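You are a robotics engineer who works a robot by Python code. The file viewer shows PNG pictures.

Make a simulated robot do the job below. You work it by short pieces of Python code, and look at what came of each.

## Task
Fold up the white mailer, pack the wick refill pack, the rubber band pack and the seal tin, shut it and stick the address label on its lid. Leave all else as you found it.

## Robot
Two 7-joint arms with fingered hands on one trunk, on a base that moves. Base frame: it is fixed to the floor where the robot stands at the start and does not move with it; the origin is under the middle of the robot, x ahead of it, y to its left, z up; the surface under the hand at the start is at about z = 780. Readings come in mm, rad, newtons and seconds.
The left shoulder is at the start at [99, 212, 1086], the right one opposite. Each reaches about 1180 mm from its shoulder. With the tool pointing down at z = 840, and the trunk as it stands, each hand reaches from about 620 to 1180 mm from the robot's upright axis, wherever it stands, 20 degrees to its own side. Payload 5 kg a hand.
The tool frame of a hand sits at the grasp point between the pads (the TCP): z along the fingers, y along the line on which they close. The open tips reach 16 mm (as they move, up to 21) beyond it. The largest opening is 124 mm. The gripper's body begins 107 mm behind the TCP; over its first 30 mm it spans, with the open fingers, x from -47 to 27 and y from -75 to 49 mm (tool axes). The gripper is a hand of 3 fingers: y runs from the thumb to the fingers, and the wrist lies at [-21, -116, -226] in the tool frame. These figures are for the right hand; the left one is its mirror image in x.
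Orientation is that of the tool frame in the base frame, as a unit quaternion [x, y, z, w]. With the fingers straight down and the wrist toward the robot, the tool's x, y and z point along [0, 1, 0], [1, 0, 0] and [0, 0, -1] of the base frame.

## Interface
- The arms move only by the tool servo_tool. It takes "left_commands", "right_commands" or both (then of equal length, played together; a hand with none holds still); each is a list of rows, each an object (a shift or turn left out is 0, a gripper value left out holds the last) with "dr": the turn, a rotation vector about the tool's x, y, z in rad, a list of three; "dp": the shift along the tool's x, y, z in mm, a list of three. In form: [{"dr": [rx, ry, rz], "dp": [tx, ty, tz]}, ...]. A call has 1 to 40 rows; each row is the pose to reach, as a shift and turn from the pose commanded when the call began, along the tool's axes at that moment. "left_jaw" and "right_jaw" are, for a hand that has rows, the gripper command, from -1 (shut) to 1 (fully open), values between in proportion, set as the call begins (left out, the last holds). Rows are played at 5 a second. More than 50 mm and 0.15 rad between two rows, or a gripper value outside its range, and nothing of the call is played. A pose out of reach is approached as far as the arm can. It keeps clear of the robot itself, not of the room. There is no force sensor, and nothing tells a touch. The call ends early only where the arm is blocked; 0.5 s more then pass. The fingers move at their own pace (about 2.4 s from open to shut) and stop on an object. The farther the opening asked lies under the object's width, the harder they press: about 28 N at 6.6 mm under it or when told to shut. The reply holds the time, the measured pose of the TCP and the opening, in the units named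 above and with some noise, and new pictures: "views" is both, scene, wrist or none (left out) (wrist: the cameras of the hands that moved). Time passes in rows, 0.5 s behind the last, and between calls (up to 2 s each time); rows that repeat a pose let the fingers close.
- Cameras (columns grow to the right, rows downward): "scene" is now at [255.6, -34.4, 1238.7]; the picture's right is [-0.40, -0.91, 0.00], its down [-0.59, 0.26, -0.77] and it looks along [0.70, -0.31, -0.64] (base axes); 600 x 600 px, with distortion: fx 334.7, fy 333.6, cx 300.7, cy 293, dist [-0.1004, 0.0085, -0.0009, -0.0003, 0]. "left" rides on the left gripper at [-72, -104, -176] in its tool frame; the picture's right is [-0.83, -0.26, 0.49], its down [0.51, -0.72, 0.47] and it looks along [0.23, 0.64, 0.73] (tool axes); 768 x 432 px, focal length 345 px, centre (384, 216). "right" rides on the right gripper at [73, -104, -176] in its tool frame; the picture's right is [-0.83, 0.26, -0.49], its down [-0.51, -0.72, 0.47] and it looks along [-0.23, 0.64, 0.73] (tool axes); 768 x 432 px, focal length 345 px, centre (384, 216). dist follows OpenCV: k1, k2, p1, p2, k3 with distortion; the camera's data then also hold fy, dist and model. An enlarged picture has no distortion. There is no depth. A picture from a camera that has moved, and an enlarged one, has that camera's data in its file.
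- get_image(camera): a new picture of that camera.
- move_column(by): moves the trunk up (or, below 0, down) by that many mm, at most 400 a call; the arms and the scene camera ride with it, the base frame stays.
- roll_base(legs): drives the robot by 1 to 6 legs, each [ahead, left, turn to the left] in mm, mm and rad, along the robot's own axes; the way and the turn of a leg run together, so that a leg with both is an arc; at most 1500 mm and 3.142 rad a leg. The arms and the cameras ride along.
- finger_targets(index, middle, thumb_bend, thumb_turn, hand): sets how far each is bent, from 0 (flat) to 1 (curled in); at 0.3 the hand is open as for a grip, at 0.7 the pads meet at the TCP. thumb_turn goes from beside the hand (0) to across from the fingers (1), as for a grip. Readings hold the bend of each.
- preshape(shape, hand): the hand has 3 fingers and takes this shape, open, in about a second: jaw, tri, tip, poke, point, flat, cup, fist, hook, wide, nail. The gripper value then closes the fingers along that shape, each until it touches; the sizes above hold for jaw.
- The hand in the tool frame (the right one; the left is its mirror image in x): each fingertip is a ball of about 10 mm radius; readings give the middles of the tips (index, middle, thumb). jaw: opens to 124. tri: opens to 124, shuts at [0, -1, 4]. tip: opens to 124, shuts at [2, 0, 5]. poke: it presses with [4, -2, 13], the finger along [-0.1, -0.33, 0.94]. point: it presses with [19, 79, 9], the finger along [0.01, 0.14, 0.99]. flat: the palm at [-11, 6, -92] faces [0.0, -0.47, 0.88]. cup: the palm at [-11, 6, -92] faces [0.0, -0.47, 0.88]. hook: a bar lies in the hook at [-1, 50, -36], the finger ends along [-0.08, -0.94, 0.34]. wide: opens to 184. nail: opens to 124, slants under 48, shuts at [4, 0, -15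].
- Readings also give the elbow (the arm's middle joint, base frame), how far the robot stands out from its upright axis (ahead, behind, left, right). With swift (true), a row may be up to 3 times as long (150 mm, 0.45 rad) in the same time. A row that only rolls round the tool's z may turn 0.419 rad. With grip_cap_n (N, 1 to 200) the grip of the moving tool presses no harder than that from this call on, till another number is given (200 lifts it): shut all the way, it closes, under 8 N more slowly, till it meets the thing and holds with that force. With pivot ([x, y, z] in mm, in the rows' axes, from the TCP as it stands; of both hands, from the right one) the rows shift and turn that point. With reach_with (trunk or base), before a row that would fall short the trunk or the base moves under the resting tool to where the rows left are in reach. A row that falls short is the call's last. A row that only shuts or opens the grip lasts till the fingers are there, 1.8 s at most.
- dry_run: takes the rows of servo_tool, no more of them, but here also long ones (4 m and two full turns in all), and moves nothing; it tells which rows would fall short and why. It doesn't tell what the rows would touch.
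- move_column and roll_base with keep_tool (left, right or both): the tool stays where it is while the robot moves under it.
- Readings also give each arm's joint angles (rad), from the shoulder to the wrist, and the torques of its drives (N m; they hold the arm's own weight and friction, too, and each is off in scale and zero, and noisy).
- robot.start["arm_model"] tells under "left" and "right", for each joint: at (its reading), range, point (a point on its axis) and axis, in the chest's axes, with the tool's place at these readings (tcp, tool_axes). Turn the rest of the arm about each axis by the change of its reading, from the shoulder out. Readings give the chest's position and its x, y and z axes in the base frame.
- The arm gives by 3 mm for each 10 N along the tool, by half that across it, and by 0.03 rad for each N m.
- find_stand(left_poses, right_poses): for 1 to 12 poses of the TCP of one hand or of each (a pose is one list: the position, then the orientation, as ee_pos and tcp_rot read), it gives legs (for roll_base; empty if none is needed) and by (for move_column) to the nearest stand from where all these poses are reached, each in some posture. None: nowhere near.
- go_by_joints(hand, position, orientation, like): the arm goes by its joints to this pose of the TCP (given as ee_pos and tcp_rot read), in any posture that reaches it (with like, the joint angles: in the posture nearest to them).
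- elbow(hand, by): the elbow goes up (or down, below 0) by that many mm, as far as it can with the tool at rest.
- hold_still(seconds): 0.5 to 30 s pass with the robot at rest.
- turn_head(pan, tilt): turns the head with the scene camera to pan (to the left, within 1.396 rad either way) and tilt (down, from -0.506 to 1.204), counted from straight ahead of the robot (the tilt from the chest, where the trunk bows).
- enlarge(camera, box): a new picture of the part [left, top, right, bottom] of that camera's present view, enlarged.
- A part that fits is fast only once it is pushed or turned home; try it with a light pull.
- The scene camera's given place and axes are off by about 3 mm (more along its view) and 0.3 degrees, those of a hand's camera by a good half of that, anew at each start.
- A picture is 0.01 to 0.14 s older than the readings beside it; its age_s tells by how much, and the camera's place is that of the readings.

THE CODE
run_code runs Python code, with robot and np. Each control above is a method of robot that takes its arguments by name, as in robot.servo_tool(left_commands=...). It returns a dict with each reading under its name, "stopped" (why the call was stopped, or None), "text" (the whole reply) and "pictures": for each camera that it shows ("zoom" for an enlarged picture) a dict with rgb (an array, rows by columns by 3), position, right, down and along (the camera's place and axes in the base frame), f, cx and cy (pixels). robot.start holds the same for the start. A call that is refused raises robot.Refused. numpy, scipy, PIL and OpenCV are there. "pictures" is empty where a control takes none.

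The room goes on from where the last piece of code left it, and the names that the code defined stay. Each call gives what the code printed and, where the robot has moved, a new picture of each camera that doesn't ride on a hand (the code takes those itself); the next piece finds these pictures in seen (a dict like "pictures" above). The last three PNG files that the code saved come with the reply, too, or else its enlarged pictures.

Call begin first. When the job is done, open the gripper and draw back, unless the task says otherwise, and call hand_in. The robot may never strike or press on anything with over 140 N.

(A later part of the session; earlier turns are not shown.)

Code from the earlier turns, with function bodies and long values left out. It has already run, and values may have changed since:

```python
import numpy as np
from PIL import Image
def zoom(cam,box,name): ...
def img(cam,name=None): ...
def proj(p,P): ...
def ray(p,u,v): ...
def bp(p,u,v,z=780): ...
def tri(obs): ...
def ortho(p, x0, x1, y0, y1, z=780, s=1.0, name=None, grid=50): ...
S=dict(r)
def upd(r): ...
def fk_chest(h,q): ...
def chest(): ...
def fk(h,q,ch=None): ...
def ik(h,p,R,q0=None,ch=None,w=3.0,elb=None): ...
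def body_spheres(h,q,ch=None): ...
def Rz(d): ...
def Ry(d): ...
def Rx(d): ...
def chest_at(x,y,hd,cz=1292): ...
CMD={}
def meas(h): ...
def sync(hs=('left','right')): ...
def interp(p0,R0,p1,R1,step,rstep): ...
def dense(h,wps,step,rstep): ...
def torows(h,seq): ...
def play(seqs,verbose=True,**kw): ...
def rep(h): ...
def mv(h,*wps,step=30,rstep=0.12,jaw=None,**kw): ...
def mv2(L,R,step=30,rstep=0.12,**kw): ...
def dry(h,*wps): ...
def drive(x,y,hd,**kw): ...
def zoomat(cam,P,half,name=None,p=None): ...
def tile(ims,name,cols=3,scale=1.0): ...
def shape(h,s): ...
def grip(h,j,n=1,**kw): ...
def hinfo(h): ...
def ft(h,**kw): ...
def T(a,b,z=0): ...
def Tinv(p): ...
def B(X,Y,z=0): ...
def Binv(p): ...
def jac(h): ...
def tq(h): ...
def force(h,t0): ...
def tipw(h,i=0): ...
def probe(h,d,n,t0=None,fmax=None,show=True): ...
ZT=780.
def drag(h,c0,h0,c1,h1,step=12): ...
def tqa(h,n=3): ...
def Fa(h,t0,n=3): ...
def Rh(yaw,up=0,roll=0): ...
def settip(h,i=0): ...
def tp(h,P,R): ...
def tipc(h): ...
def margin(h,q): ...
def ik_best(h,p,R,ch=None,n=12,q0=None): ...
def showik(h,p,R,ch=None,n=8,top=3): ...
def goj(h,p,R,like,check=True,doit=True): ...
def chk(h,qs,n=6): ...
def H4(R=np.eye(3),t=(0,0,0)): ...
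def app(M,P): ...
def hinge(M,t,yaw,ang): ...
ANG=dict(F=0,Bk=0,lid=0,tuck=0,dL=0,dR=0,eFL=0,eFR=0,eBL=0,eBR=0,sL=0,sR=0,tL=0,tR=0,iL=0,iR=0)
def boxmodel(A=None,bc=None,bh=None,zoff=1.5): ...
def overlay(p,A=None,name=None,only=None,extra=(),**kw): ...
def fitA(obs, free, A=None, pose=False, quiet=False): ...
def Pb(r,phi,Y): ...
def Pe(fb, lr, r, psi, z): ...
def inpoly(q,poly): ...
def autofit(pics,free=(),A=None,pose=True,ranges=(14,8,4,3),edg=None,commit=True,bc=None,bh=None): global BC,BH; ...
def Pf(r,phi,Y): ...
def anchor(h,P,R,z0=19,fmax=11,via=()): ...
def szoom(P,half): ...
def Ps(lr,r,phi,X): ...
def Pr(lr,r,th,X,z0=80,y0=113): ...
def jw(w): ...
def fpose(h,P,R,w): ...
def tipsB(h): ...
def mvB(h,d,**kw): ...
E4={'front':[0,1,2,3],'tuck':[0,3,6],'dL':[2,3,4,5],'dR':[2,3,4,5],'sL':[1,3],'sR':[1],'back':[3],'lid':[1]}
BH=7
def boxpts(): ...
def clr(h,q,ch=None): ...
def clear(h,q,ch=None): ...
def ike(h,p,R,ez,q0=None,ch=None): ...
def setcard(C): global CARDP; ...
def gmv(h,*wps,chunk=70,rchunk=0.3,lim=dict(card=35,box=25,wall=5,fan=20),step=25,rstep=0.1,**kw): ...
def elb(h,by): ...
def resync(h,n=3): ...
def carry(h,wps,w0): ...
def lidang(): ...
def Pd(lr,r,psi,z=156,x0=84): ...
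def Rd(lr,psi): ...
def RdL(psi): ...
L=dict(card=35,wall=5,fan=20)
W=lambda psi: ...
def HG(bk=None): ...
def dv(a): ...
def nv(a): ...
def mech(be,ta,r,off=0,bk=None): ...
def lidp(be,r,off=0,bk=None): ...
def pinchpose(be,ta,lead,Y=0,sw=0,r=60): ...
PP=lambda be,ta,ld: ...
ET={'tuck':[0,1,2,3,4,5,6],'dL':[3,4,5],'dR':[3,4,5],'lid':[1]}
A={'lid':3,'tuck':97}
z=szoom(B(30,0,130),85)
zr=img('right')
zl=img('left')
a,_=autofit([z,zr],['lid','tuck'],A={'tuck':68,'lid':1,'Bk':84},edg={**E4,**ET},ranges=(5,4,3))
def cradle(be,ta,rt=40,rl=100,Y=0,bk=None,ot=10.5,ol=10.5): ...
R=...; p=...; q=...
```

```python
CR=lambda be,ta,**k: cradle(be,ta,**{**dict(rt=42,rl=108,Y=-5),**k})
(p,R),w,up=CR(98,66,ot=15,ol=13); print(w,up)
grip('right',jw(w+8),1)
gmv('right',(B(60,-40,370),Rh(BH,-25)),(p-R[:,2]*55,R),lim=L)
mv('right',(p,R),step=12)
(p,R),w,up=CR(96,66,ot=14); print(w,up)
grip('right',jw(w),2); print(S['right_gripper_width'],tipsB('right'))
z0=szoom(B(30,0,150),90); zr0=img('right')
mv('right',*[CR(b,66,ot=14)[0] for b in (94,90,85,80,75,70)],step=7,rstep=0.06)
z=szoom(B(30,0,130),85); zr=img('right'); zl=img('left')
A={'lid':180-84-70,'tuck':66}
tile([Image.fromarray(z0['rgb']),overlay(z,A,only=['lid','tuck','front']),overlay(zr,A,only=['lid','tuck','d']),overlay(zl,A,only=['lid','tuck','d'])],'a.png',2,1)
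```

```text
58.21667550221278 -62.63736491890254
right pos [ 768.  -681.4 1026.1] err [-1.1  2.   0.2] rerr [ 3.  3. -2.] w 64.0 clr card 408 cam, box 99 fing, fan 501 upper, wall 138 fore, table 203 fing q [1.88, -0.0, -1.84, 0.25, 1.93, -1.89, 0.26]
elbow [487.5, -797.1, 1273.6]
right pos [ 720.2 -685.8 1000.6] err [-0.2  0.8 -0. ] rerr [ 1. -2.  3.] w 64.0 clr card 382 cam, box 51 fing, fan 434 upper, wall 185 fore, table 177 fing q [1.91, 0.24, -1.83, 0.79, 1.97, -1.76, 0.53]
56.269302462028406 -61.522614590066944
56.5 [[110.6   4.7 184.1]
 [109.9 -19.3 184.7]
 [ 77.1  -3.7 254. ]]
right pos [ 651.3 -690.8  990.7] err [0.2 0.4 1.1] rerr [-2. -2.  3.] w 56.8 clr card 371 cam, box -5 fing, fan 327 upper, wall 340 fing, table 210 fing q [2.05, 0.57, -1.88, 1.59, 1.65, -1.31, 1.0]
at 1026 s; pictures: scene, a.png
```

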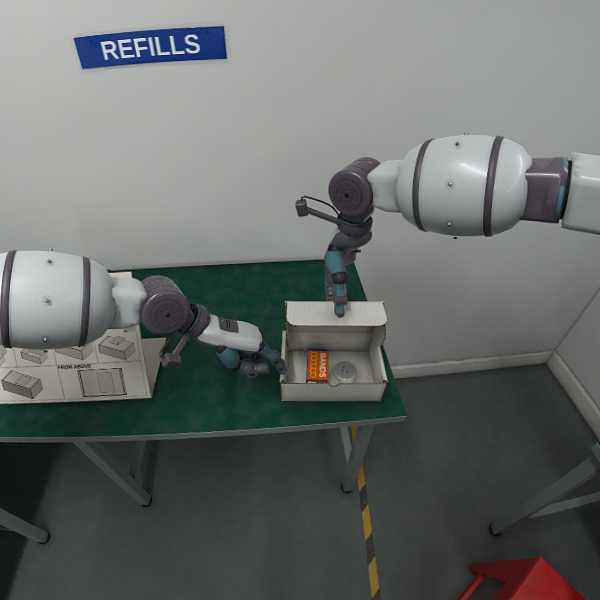

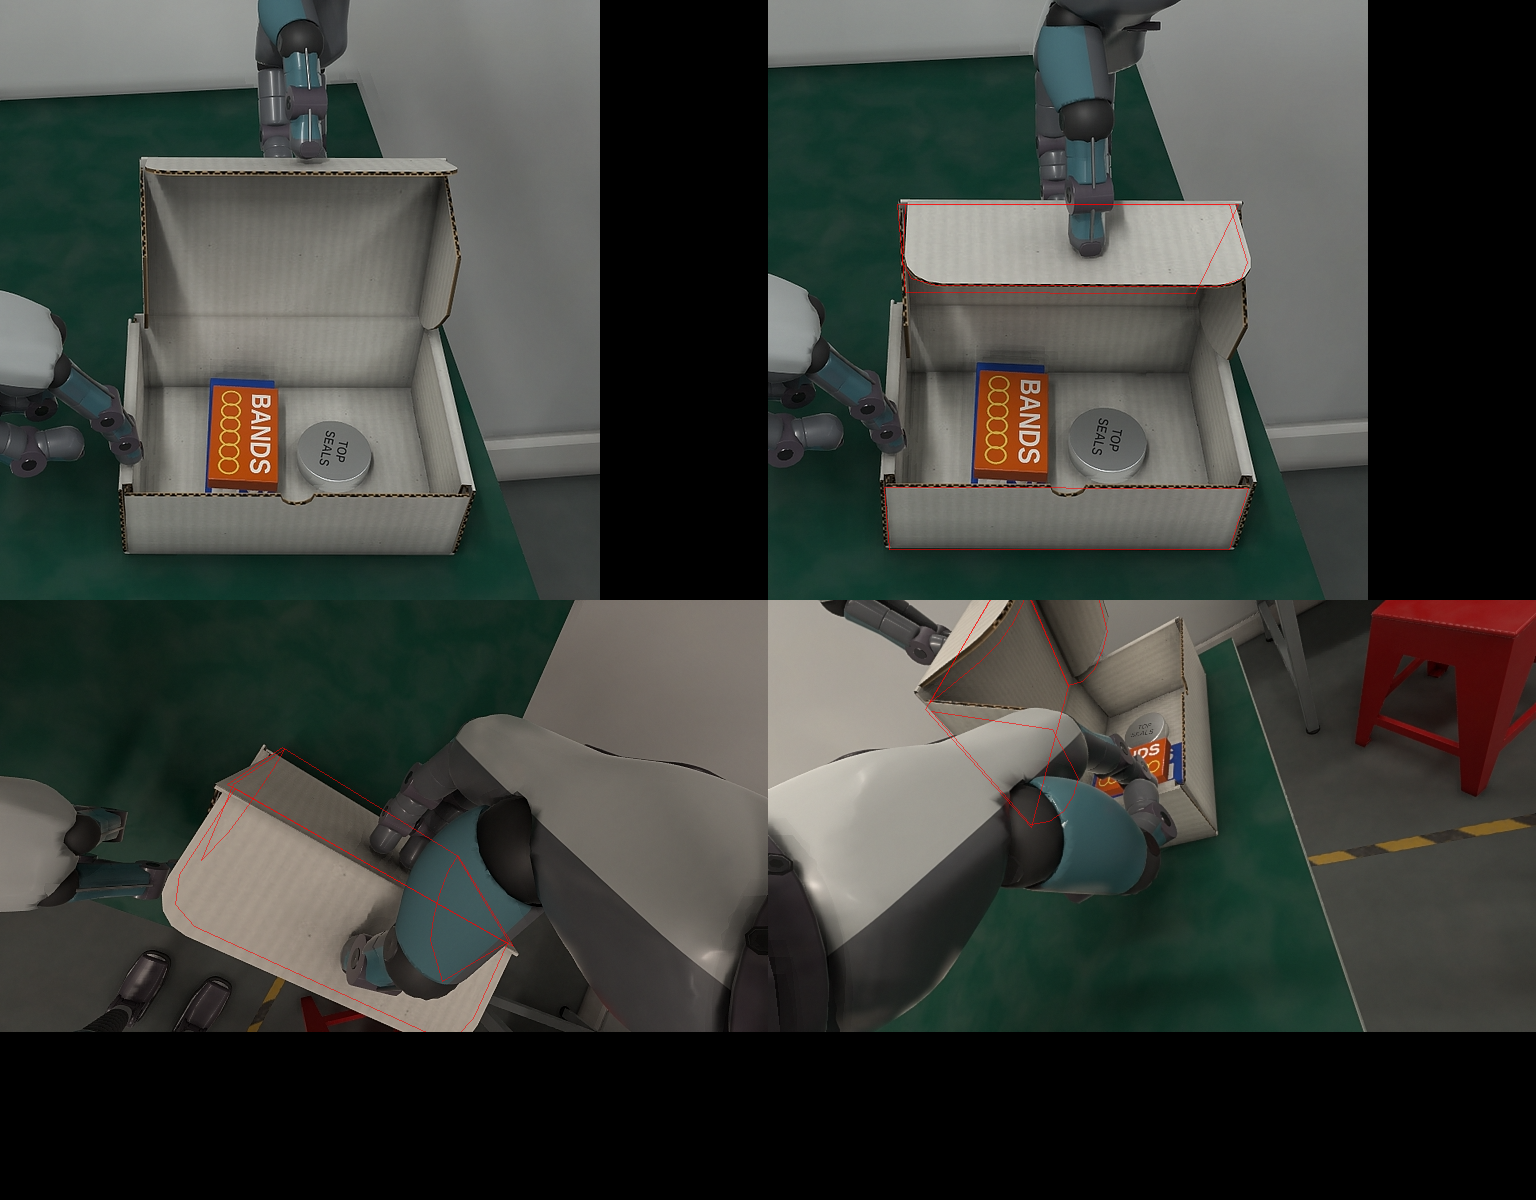

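```python
mv('right',*[CR(b,66,ot=14,bk=87)[0] for b in (67,64,61,58)],step=5,rstep=0.04)
print(tipsB('right'))
z1=szoom(B(25,105,85),30); z2=szoom(B(25,-105,85),30); zl=img('left'); zr=img('right')
tile([Image.fromarray(k['rgb']) for k in (z1,z2,zl,zr)],'a.png',2,1)
```

```text
right pos [ 620.6 -692.5  975.7] err [-0.5  0.7  0.2] rerr [2. 4. 4.] w 56.7 clr card 378 cam, box -16 fing, fan 300 upper, wall 379 fing, table 211 fing q [2.08, 0.65, -1.93, 1.83, 1.39, -1.2, 1.23]
[[ 30.8   4.4 175.6]
 [ 30.2 -20.1 175.8]
 [-41.   -4.7 208.3]]
at 1029 s; pictures: scene, a.png
```

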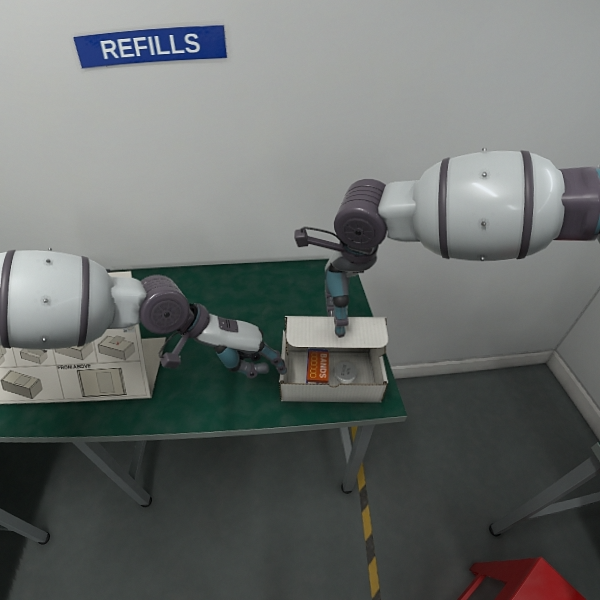

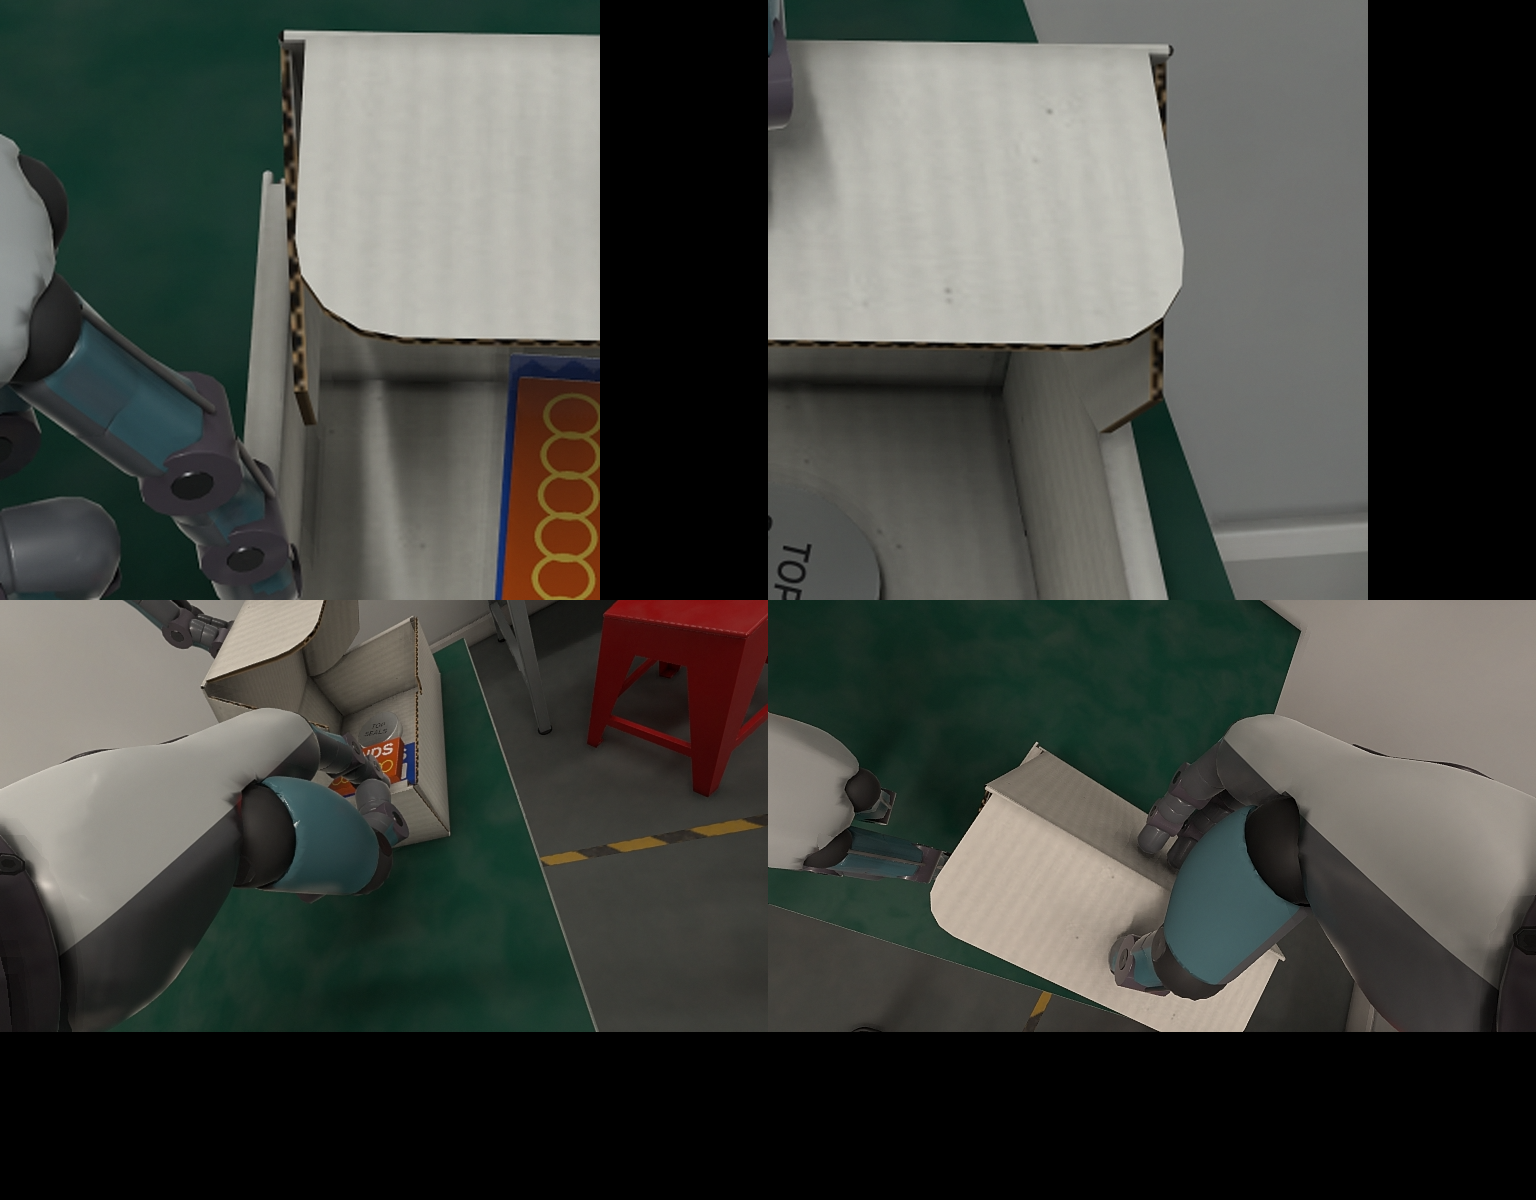

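```python
mv('right',*[CR(b,66,ot=14,bk=87)[0] for b in (55,53,51)],step=5,rstep=0.04)
mvB('left',[0,0,12],step=6,verbose=False)
mvB('left',[0,50,30],step=15)
ANG.update(Bk=88,lid=180-88-51,tuck=67); BOXP=boxpts()
q=np.array(S['left_joint angles'])
for P,yaw in [(B(30,190,130),-85),(B(115,150,110),-100),(B(115,30,80),-103),(B(92,20,35),-103)]:
    p,R=tp('left',P,Rh(BH+yaw,0)); q,e=ik('left',p,R,q,w=1); print(np.round(q,2).tolist(),'e%.0f'%e,fk('left',q)[0][3].round(),clear('left',q))
z=szoom(B(10,0,110),80); zl=img('left'); zr=img('right')
a,x=autofit([z],['lid','tuck','Bk'],edg={'tuck':[0,1,2,3,4,5,6],'lid':[1],'front':[0,1,2,3],'sL':[1],'sR':[1]},ranges=(10,6,4,3))
tile([overlay(z,only=['lid','tuck','front']),overlay(zl,only=['lid','tuck','d','sL']),overlay(zr,only=['lid','tuck','d'])],'a.png',2,1)
```

```text
right pos [ 605.8 -694.1  967.2] err [-1.8  0.   2.5] rerr [-3.  3.  3.] w 55.7 clr card 383 cam, box -28 fing, fan 290 upper, wall 400 fing, table 209 fing q [2.09, 0.68, -1.96, 1.96, 1.21, -1.16, 1.38]
left pos [ 550.3 -449.   905.1] err [-0.3 -0.1  0.3] rerr [ 2.  2. -4.] w 0.1 clr card 125 wrist, box 84 fing, fan 854 fing, wall 461 palm, table 162 thumb q [1.98, 1.01, -2.02, 1.95, 1.73, -0.58, -0.46]
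[1.84, 0.88, -1.8, 1.57, 2.1, -0.87, -1.07] e0 [ 291.  -76. 1266.] card 44 wrist, box 98 fing, fan 903 fing, wall 339 fore, table 167 thumb
[1.77, 0.56, -1.7, 1.06, 2.22, -1.17, -1.46] e0 [ 388. -193. 1229.] card 44 fore, box 103 fing, fan 898 fing, wall 209 fore, table 147 thumb
[1.73, 0.37, -1.71, 0.96, 2.21, -1.12, -1.44] e0 [ 425. -277. 1208.] card 92 fore, box 65 fing, fan 793 fing, wall 211 fore, table 117 thumb
[1.68, 0.37, -1.73, 1.0, 2.19, -1.05, -1.43] e0 [ 419. -274. 1186.] card 85 fore, box 18 fing, fan 779 fing, wall 235 fore, table 72 thumb
fit {'lid': 28.6, 'tuck': 71.0, 'Bk': 96.2} [ 621.3 -689.7    2.7] n 188 med 0.04
at 1032 s; pictures: scene, a.png
```

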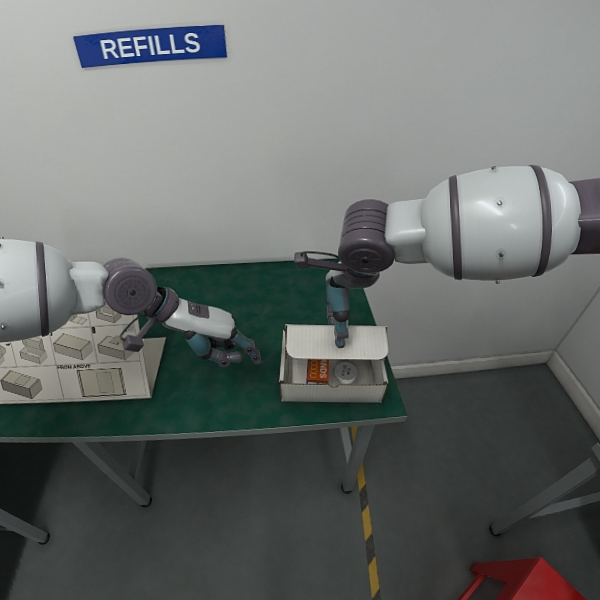

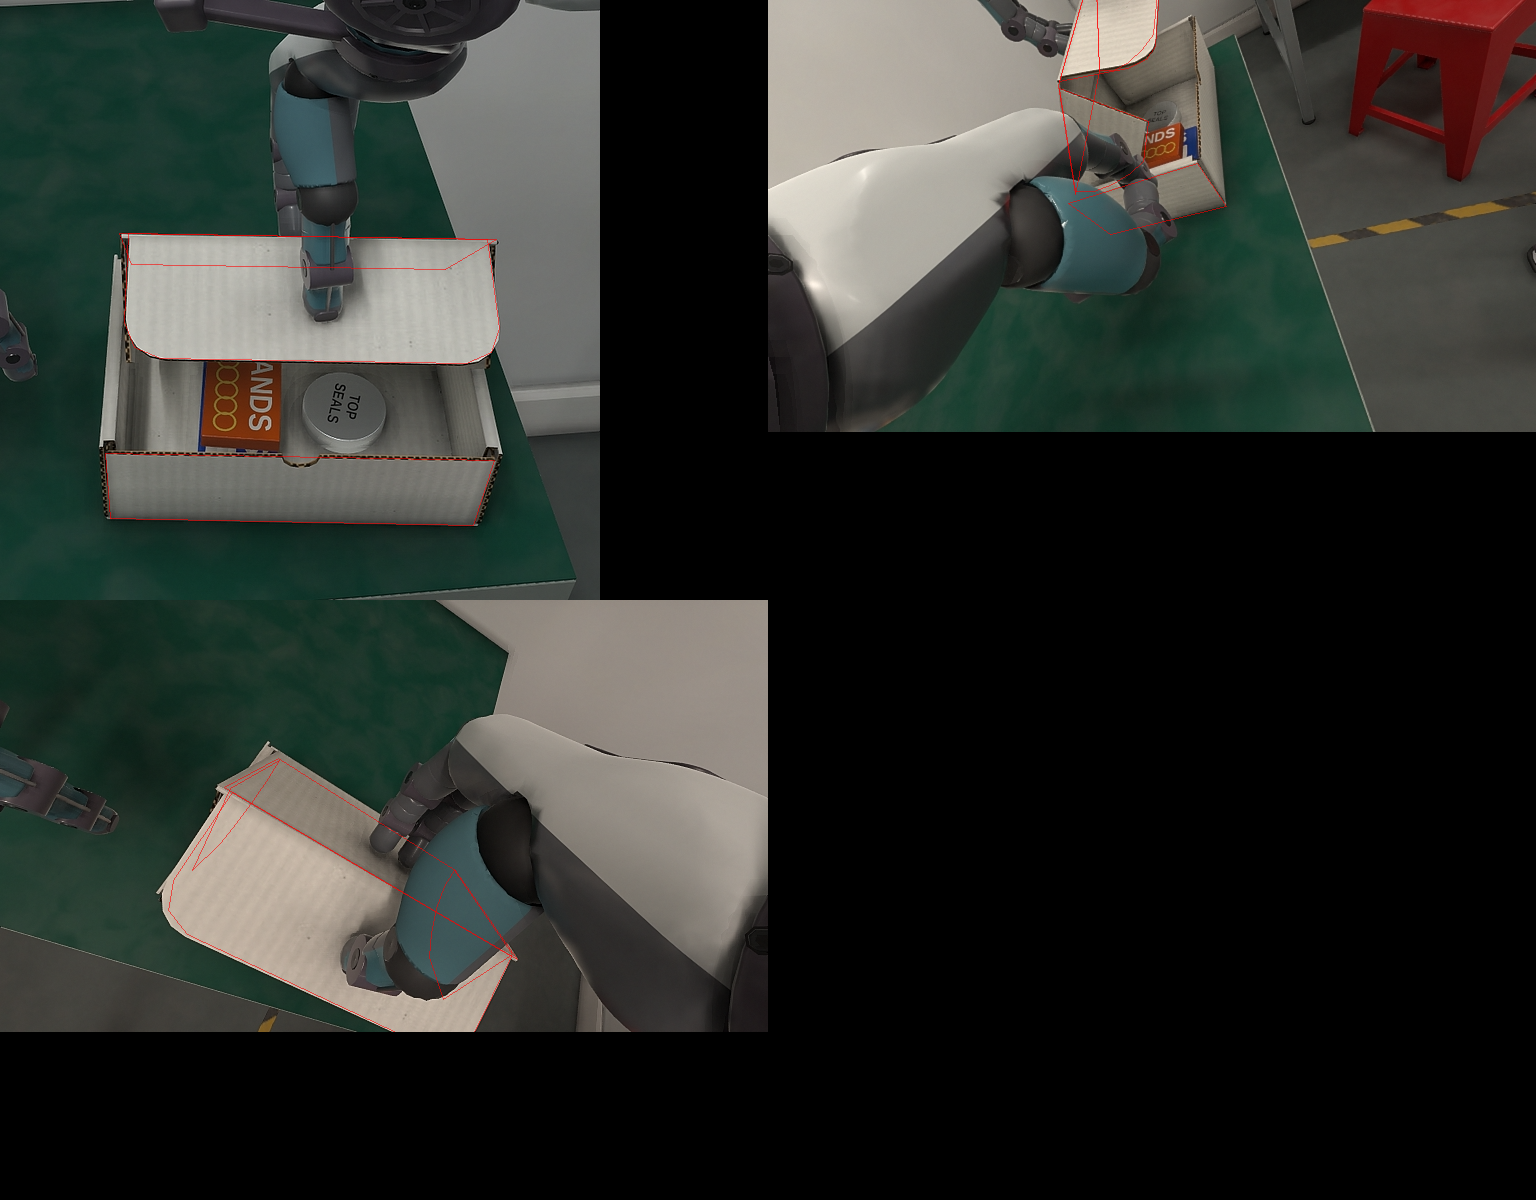

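```python
BOXP=boxpts()
LL=dict(card=40,wall=5,fan=20)
ok=gmv('left',tp('left',B(55,155,130),Rh(BH-72)),tp('left',B(120,125,120),Rh(BH-78)),tp('left',B(122,50,95),Rh(BH-92)),tp('left',B(110,15,60),Rh(BH-102)),lim=LL)
if ok:
    mv('left',tp('left',B(104,15,32),Rh(BH-102)),step=12)
print(tipsB('left'))
z=szoom(B(40,30,90),80); zl=img('left'); zr=img('right')
tile([overlay(z,only=['lid','tuck','front']),overlay(zl,only=['lid','back','sL'],extra=[tipw('left',0)]),overlay(zr,only=['lid','tuck','d'])],'a.png',2,1)
```

```text
left pos [ 760.  -595.2  838.5] err [-2.3  0.1 -1.3] rerr [ 5.  8. -0.] w 0.1 clr card 99 fore, box 54 fing, fan 776 fing, wall 219 fore, table 96 thumb q [1.7, 0.34, -1.71, 0.95, 2.19, -1.1, -1.43]
elbow [426.1, -286.8, 1195.4]
left pos [ 753.7 -594.8  811.3] err [-2.6  0.8 -0.5] rerr [ 5.  8. -0.] w 0.1 clr card 93 fore, box 35 fing, fan 777 fing, wall 225 fore, table 68 thumb q [1.67, 0.33, -1.72, 0.94, 2.19, -1.07, -1.45]
[[102.   15.6  31.4]
 [153.3  94.8  99.5]
 [106.6  57.1  63.5]]
at 1040 s; pictures: scene, a.png
```

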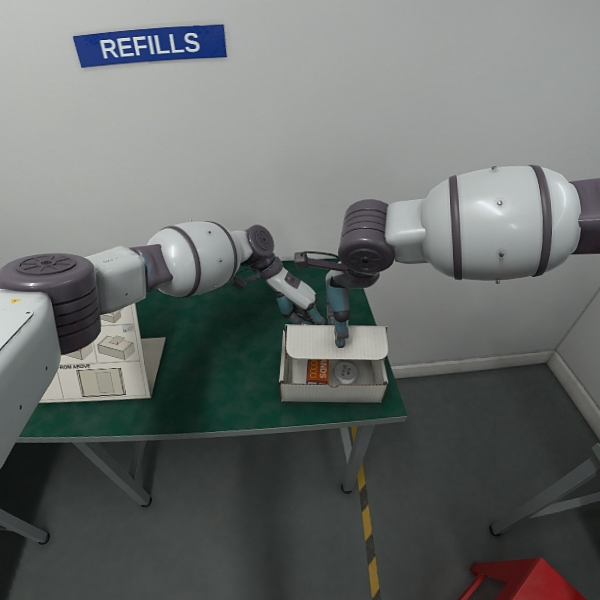

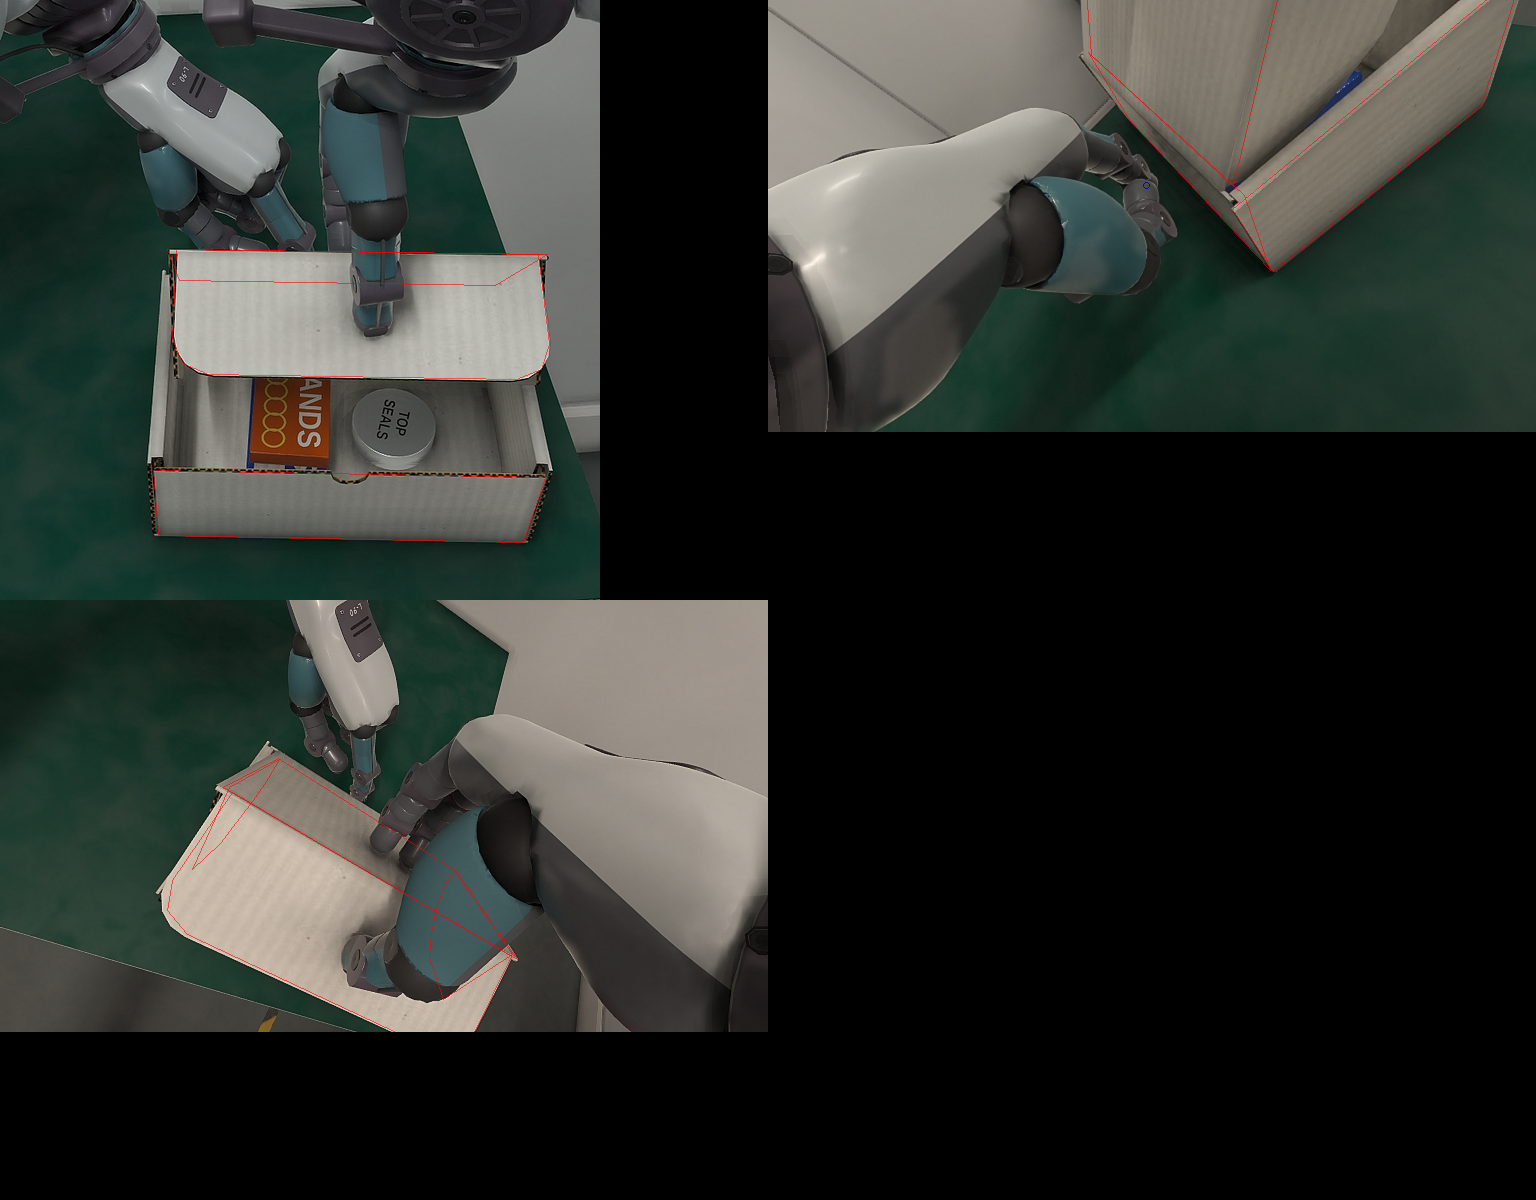

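```python
mv('left',tp('left',B(91,12,30),Rh(BH-102)),step=6)
from scipy.optimize import brentq
WJ=56.3
def crad2(be,ta,rt,bk=87,Y=-3,ot=10.5,ol=10.5):
    rl=brentq(lambda rl: cradle(be,ta,rt,rl,Y,bk,ot,ol)[1]-WJ,40,135)
    pose,w,up=cradle(be,ta,rt,rl,Y,bk,ot,ol); return pose,rl,up
for k in [(50,72,42),(46,78,42),(42,86,41),(39,93,40),(36,98,40)]:
    pose,rl,up=crad2(*k); mv('right',pose,step=5,rstep=0.05,verbose=False)
    print(k,'rl %.0f up %.0f'%(rl,up),S['right_gripper_width'],(meas('right')[0]-CMD['right'][0]).round(1))
rep('right')
EC={'tuck':[0,1,2,3,4,5,6],'lid':[0,1,2],'front':[0,1,2,3],'sL':[0,1,2,3],'sR':[1],'back':[]}
z=szoom(B(-20,0,90),75); zl=img('left'); zr=img('right')
a,x=autofit([z,zl,zr],['lid','tuck','Bk'],A=dict(Bk=88,lid=180-88-37,tuck=97),edg=EC,ranges=(10,6,4,3))
tile([overlay(z,only=['lid','tuck','front']),overlay(zl,only=['lid','back','sL','tuck']),overlay(zr,only=['lid','tuck','front'])],'a.png',2,1)
```

```text
left pos [ 741.4 -598.6  809.3] err [-2.   0.6 -0.5] rerr [2. 6. 2.] w 0.1 clr card 93 fore, box 24 fing, fan 769 fing, wall 238 fore, table 68 thumb q [1.67, 0.36, -1.72, 1.0, 2.17, -1.04, -1.42]
(50, 72, 42) rl 104 up -12 57.3 [-0.8  0.8  0.3]
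(46, 78, 42) rl 102 up -6 56.6 [-0.3 -0.5  0.3]
(42, 86, 41) rl 97 up -0 56.1 [-0.3  0.1  0.3]
(39, 93, 40) rl 93 up 3 56.0 [-1.3  1.2  1.6]
(36, 98, 40) rl 90 up 7 56.3 [-2.8  1.6  1.9]
right pos [ 593.5 -692.3  922.2] err [-2.8  1.6  1.9] rerr [-0.  3.  5.] w 56.3 clr card 394 cam, box 1 thumb, fan 252 upper, wall 440 fing, table 175 thumb q [1.98, 0.71, -2.05, 2.17, 0.54, -1.25, 1.8]
fit {'lid': 56.4, 'tuck': 86.4, 'Bk': 88.7} [ 625.4 -688.2    2.3] n 373 med 0.54
at 1046 s; pictures: scene, a.png
```

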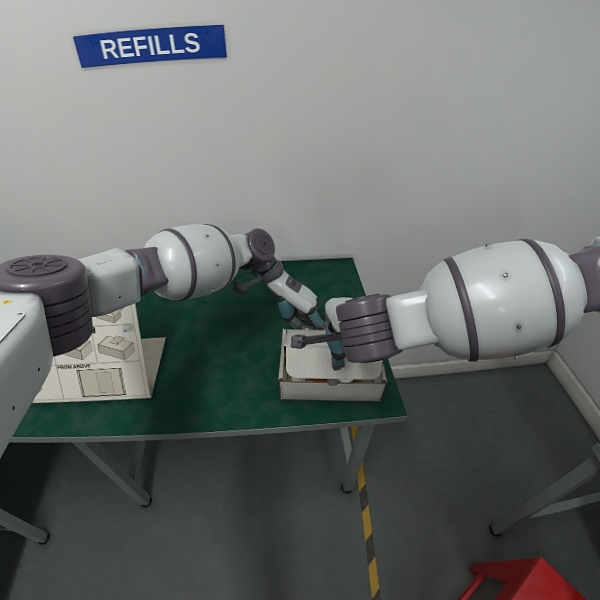

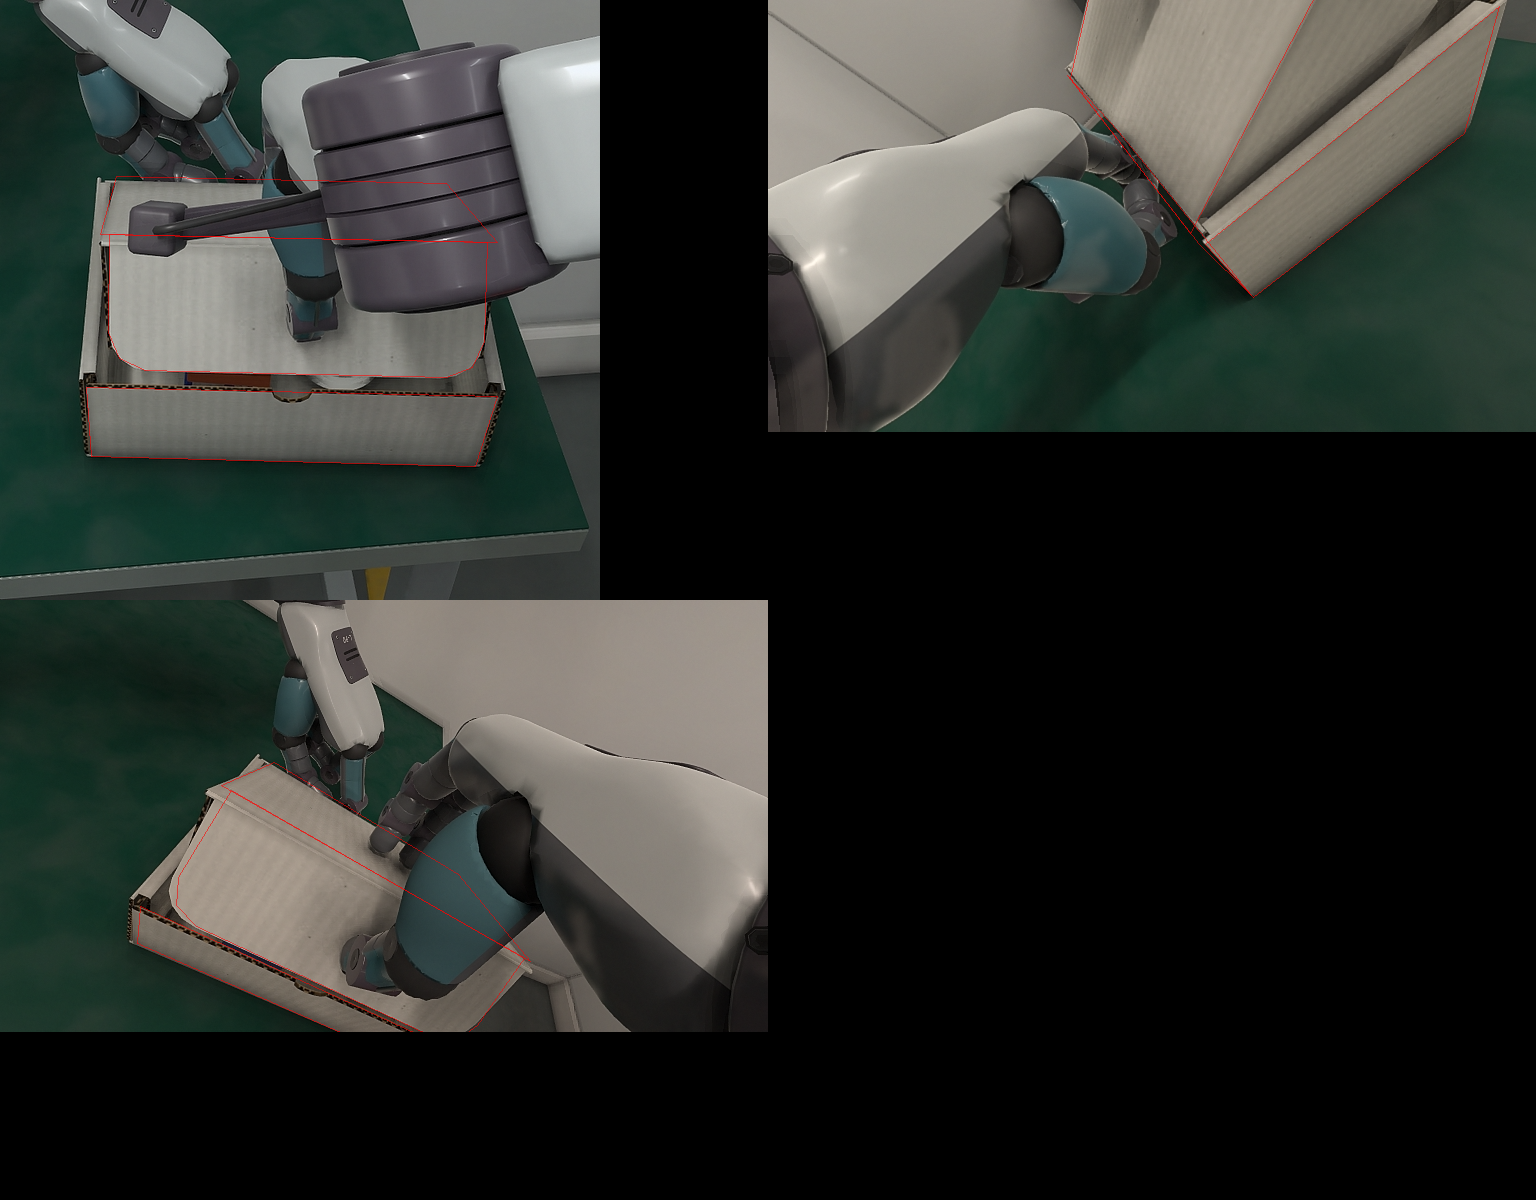

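```python
z=szoom(B(-70,50,100),35); zr=zoomat('right',B(-70,50,100),120)
tile([Image.fromarray(z['rgb']),Image.fromarray(zr['rgb'])],'a.png',2,1)
print(Binv(z['position']),Binv(zr['position']),tipsB('right'))
```

```text
[-485.3   57.8  692.4] [-155.    68.3  306.7] [[  6.7   6.2 141.5]
 [  6.4 -18.4 141.3]
 [-71.5  -3.1 133.6]]
at 1046 s; pictures: a.png
```

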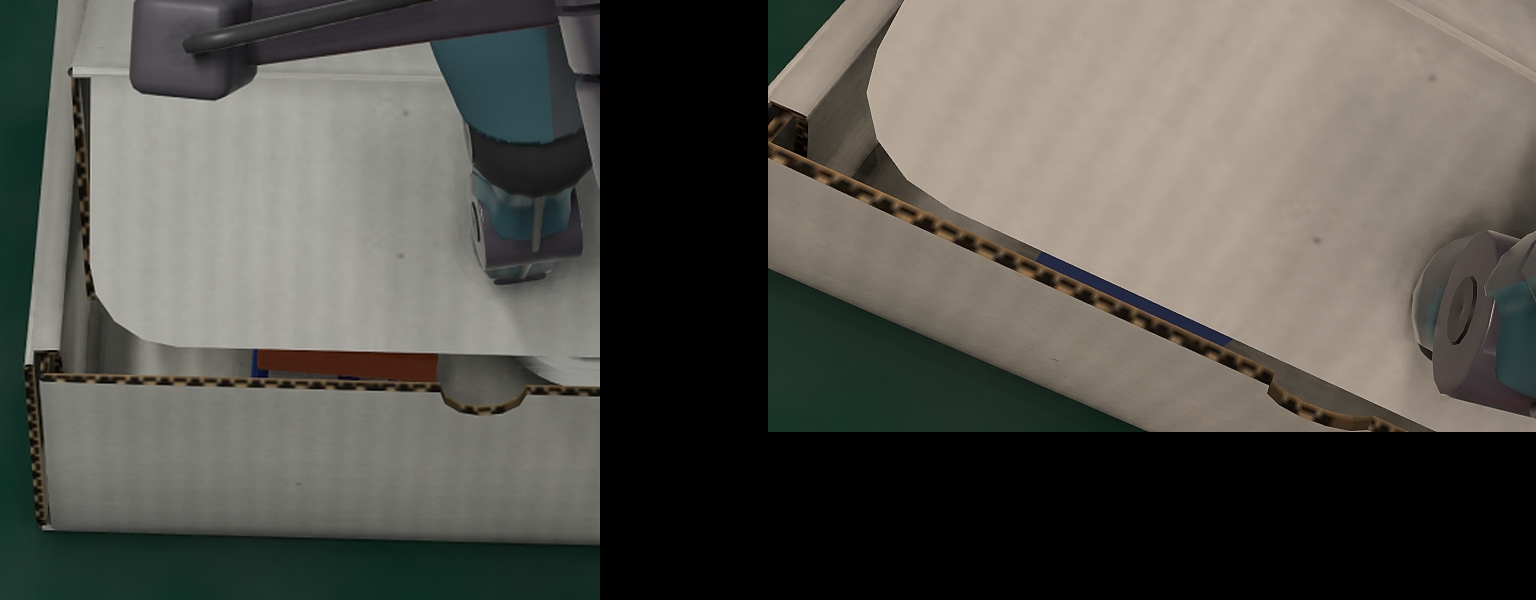

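```python
def ray2(p,u,v):
    a=Binv(p['position']); b=Binv(bp(p,u,v,ZT+50)); return a[[0,2]],(b-a)[[0,2]]
def xz(*obs):
    A=[];b=[]
    for p,u,v in obs:
        o,d=ray2(p,u,v); n=np.array([-d[1],d[0]])/np.linalg.norm(d); A.append(n); b.append(n@o)
    return np.linalg.lstsq(np.array(A),np.array(b),rcond=None)[0]
print('tip',xz((z,300,350),(zr,1130-768,296)))
print('wall inner top',xz((z,300,380),(zr,1130-768,307)))
print('crease',xz((z,300,76),(zr,1460-768,38)))
print('spot',xz((z,400,256),(zr,1316-768,240)),xz((z,377,113),(zr,1432-768,78)))
```

```text
tip [-85.5 104.6]
wall inner top [-79.9  83.4]
crease [-58.6 176.8]
spot [-72.1 125.6] [-56.  160.4]
at 1046 s; pictures: none, as the robot has not moved
```

```python
def rotH(pose,db,H=(78,79)):
    p,R=pose; c=B(H[0],0,H[1]); Q=Rz(BH)@Ry(-db)@Rz(-BH)
    return (c+Q@(p-c),Q@R)
# check sign: closing by db should lower the hand
print(Binv(CMD['right'][0]),Binv(rotH(CMD['right'],5)[0]))
mvB('right',[6.0,0,-3.7],step=2.5)
mv('right',rotH(CMD['right'],2),rotH(CMD['right'],4),step=3,rstep=0.03)
z=szoom(B(-70,50,100),35); zr=zoomat('right',B(-70,50,100),120)
tile([Image.fromarray(z['rgb']),Image.fromarray(zr['rgb'])],'a.png',2,1)
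print(tipsB('right'),tipsB('left')[0])
```

```text
[-29.3  -4.5 140.3] [-34.2  -4.5 130.7]
right pos [ 600.7 -692.   917.8] err [-1.6  1.6  1.2] rerr [3. 6. 4.] w 56.3 clr card 390 cam, box -4 thumb, fan 252 upper, wall 434 fing, table 170 thumb q [1.97, 0.7, -2.04, 2.15, 0.54, -1.24, 1.79]
right pos [ 597.3 -692.3  909.5] err [-1.3  1.5  0.1] rerr [2. 5. 1.] w 55.8 clr card 389 cam, box -14 thumb, fan 246 upper, wall 443 fing, table 157 thumb q [1.93, 0.7, -2.06, 2.17, 0.41, -1.28, 1.86]
[[ 10.4   5.8 131.4]
 [ 10.1 -18.8 131.2]
 [-65.5  -3.1 119.8]] [87.8 11.7 29.5]
at 1048 s; pictures: scene, a.png
```

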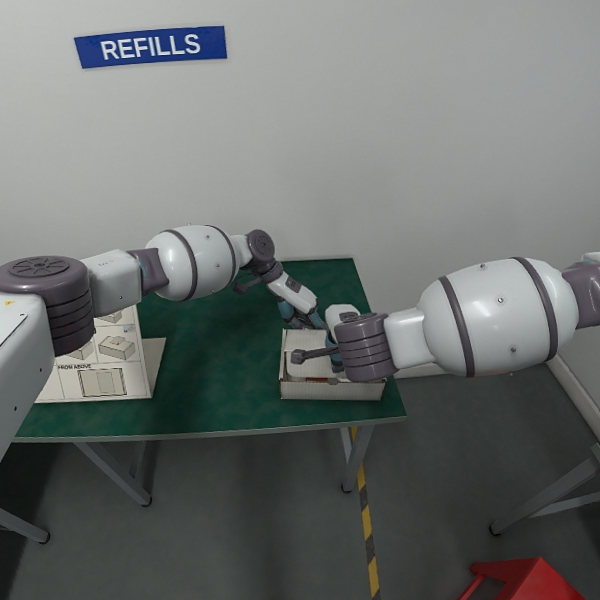

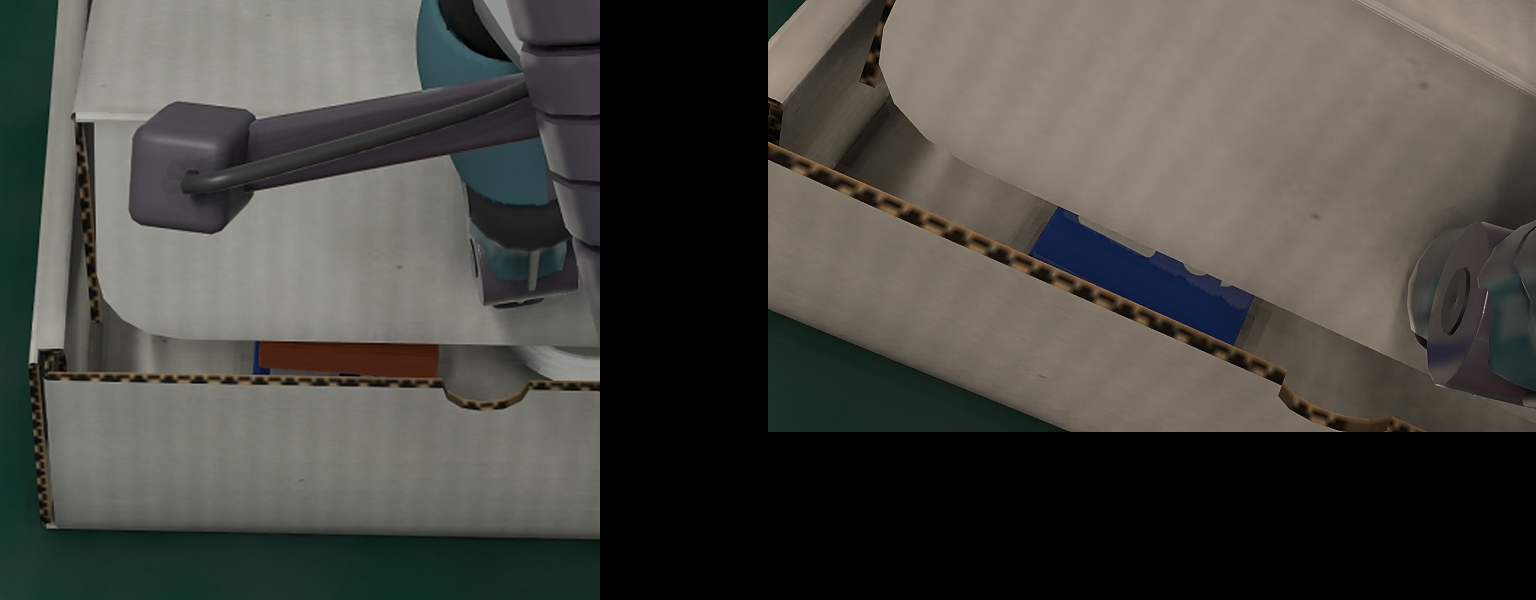

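```python
print('tip',xz((z,300,342),(zr,1130-768,238)),'wall',xz((z,300,377),(zr,1130-768,297)))
c=CMD['right']; seq=[]
for k in range(1,5):
    p,R=rotH(c,7*k/4); seq.append((p+Rz(BH)@np.array([-0.9*k,0,0]),R))
mv('right',*seq,step=3,rstep=0.03)
z=szoom(B(-40,0,90),65); zr=img('right')
tile([Image.fromarray(z['rgb']),Image.fromarray(zr['rgb'])],'a.png',2,1)
print(tipsB('right'),tipsB('left')[0])
```

```text
tip [-63.9  77.1] wall [-72.   73.4]
right pos [ 590.5 -692.6  896. ] err [ 0.9  1.5 -0.2] rerr [2. 5. 4.] w 56.5 clr card 392 cam, box -27 fing, fan 235 upper, wall 461 fing, table 135 thumb q [1.88, 0.7, -2.1, 2.2, 0.21, -1.36, 1.94]
[[  3.1   5.9 122.6]
 [  3.9 -18.1 122.9]
 [-72.   -3.  100.4]] [87.8 11.8 28.8]
at 1050 s; pictures: scene, a.png
```

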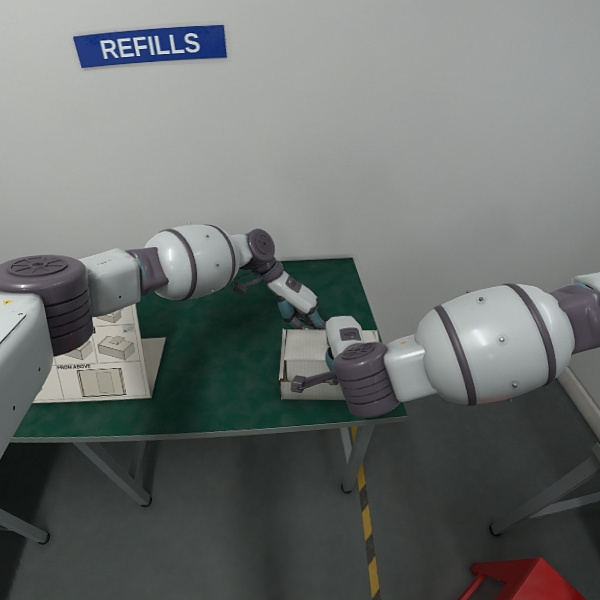

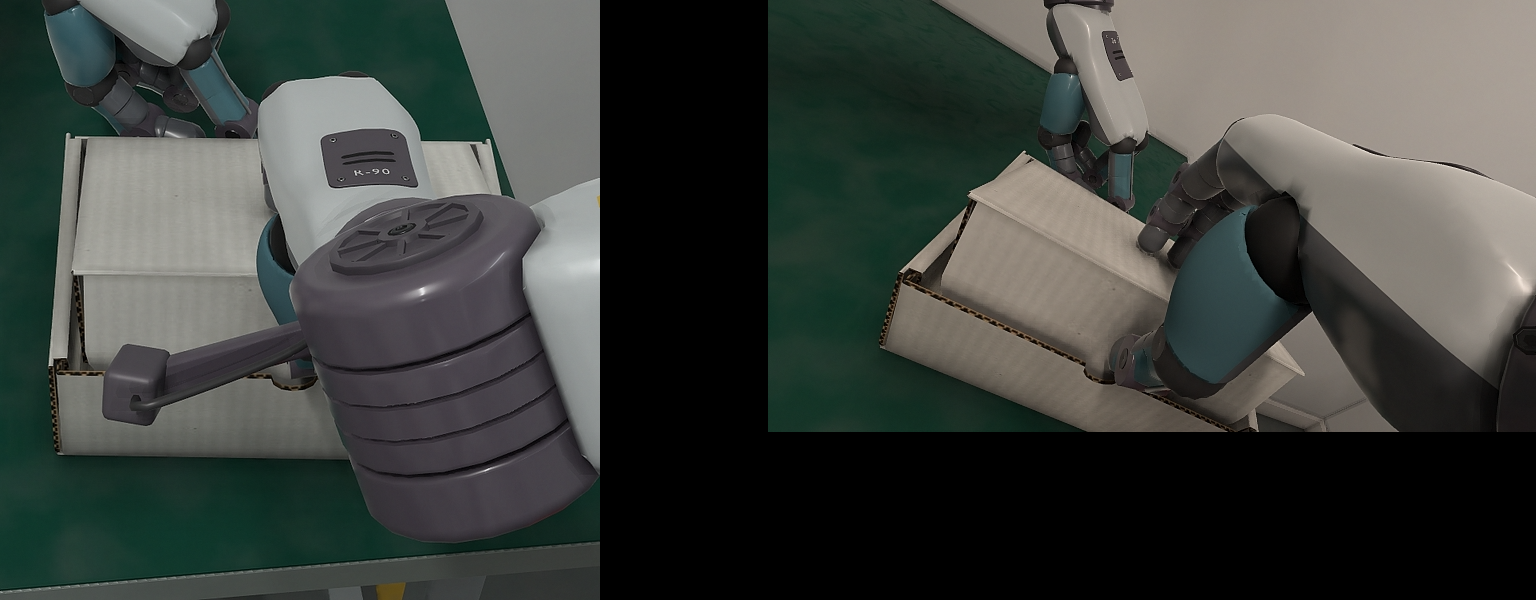

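```python
def LP(be,rl,up,Y=-6,H=(78,79)):
    f=np.array(H)+rl*dv(be)+10.5*nv(be); return fpose('right',B(f[0],Y,f[1]),Rh(BH,up),WJ+1.5)
print(Binv(LP(23.4,85.7,16.4)[0]),Binv(CMD['right'][0]))
for k in [(21.5,86,17.5),(19.5,88,17),(18,94,13),(15,100,8),(12,102,4),(8,102,0)]:
    mv('right',LP(*k),step=3,rstep=0.04,verbose=False)
    print(k,(meas('right')[0]-CMD['right'][0]).round(1),tipsB('right')[[0,2]].tolist())
z=szoom(B(-20,0,80),65); zr=img('right'); zl=img('left')
tile([Image.fromarray(z['rgb']),Image.fromarray(zr['rgb']),Image.fromarray(zl['rgb'])],'a.png',2,1)
```

```text
[-35.1  -2.  116.1] [-36.   -4.5 116.2]
(21.5, 86, 17.5) [ 0.  -1.1  0.2] [[1.5914677918535927, 5.366277343891902, 119.76959931350325], [-73.92686509191903, -4.427876171421398, 97.92890437551705]]
(19.5, 88, 17) [-0.8  0.6  1.3] [[-3.605926986484123, 7.351175000459178, 120.4907450948233], [-76.92856970310889, -1.0899159575026387, 98.40934911337285]]
(18, 94, 13) [-0.5  2.2  0.1] [[-9.62979386076632, 9.00827311460213, 118.61736034211117], [-84.19072786050087, 1.3260238313667225, 101.5691883862255]]
(15, 100, 8) [ 0.5  1.1 -0.4] [[-16.328663897629024, 7.995837586570064, 114.88110067358559], [-92.08655746435907, -0.6669696103000491, 105.27082836725276]]
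(12, 102, 4) [-0.7  0.6  0.1] [[-21.20518281266273, 7.214331582850974, 110.9432998949842], [-97.50167014651817, -0.92113644760535, 106.54782717407613]]
(8, 102, 0) [-1.5  0.3 -1.6] [[-23.920643224635352, 7.085849757469624, 102.49361890620389], [-100.32823221799613, -1.1589650488845777, 103.24420070093345]]
at 1056 s; pictures: scene, a.png
```

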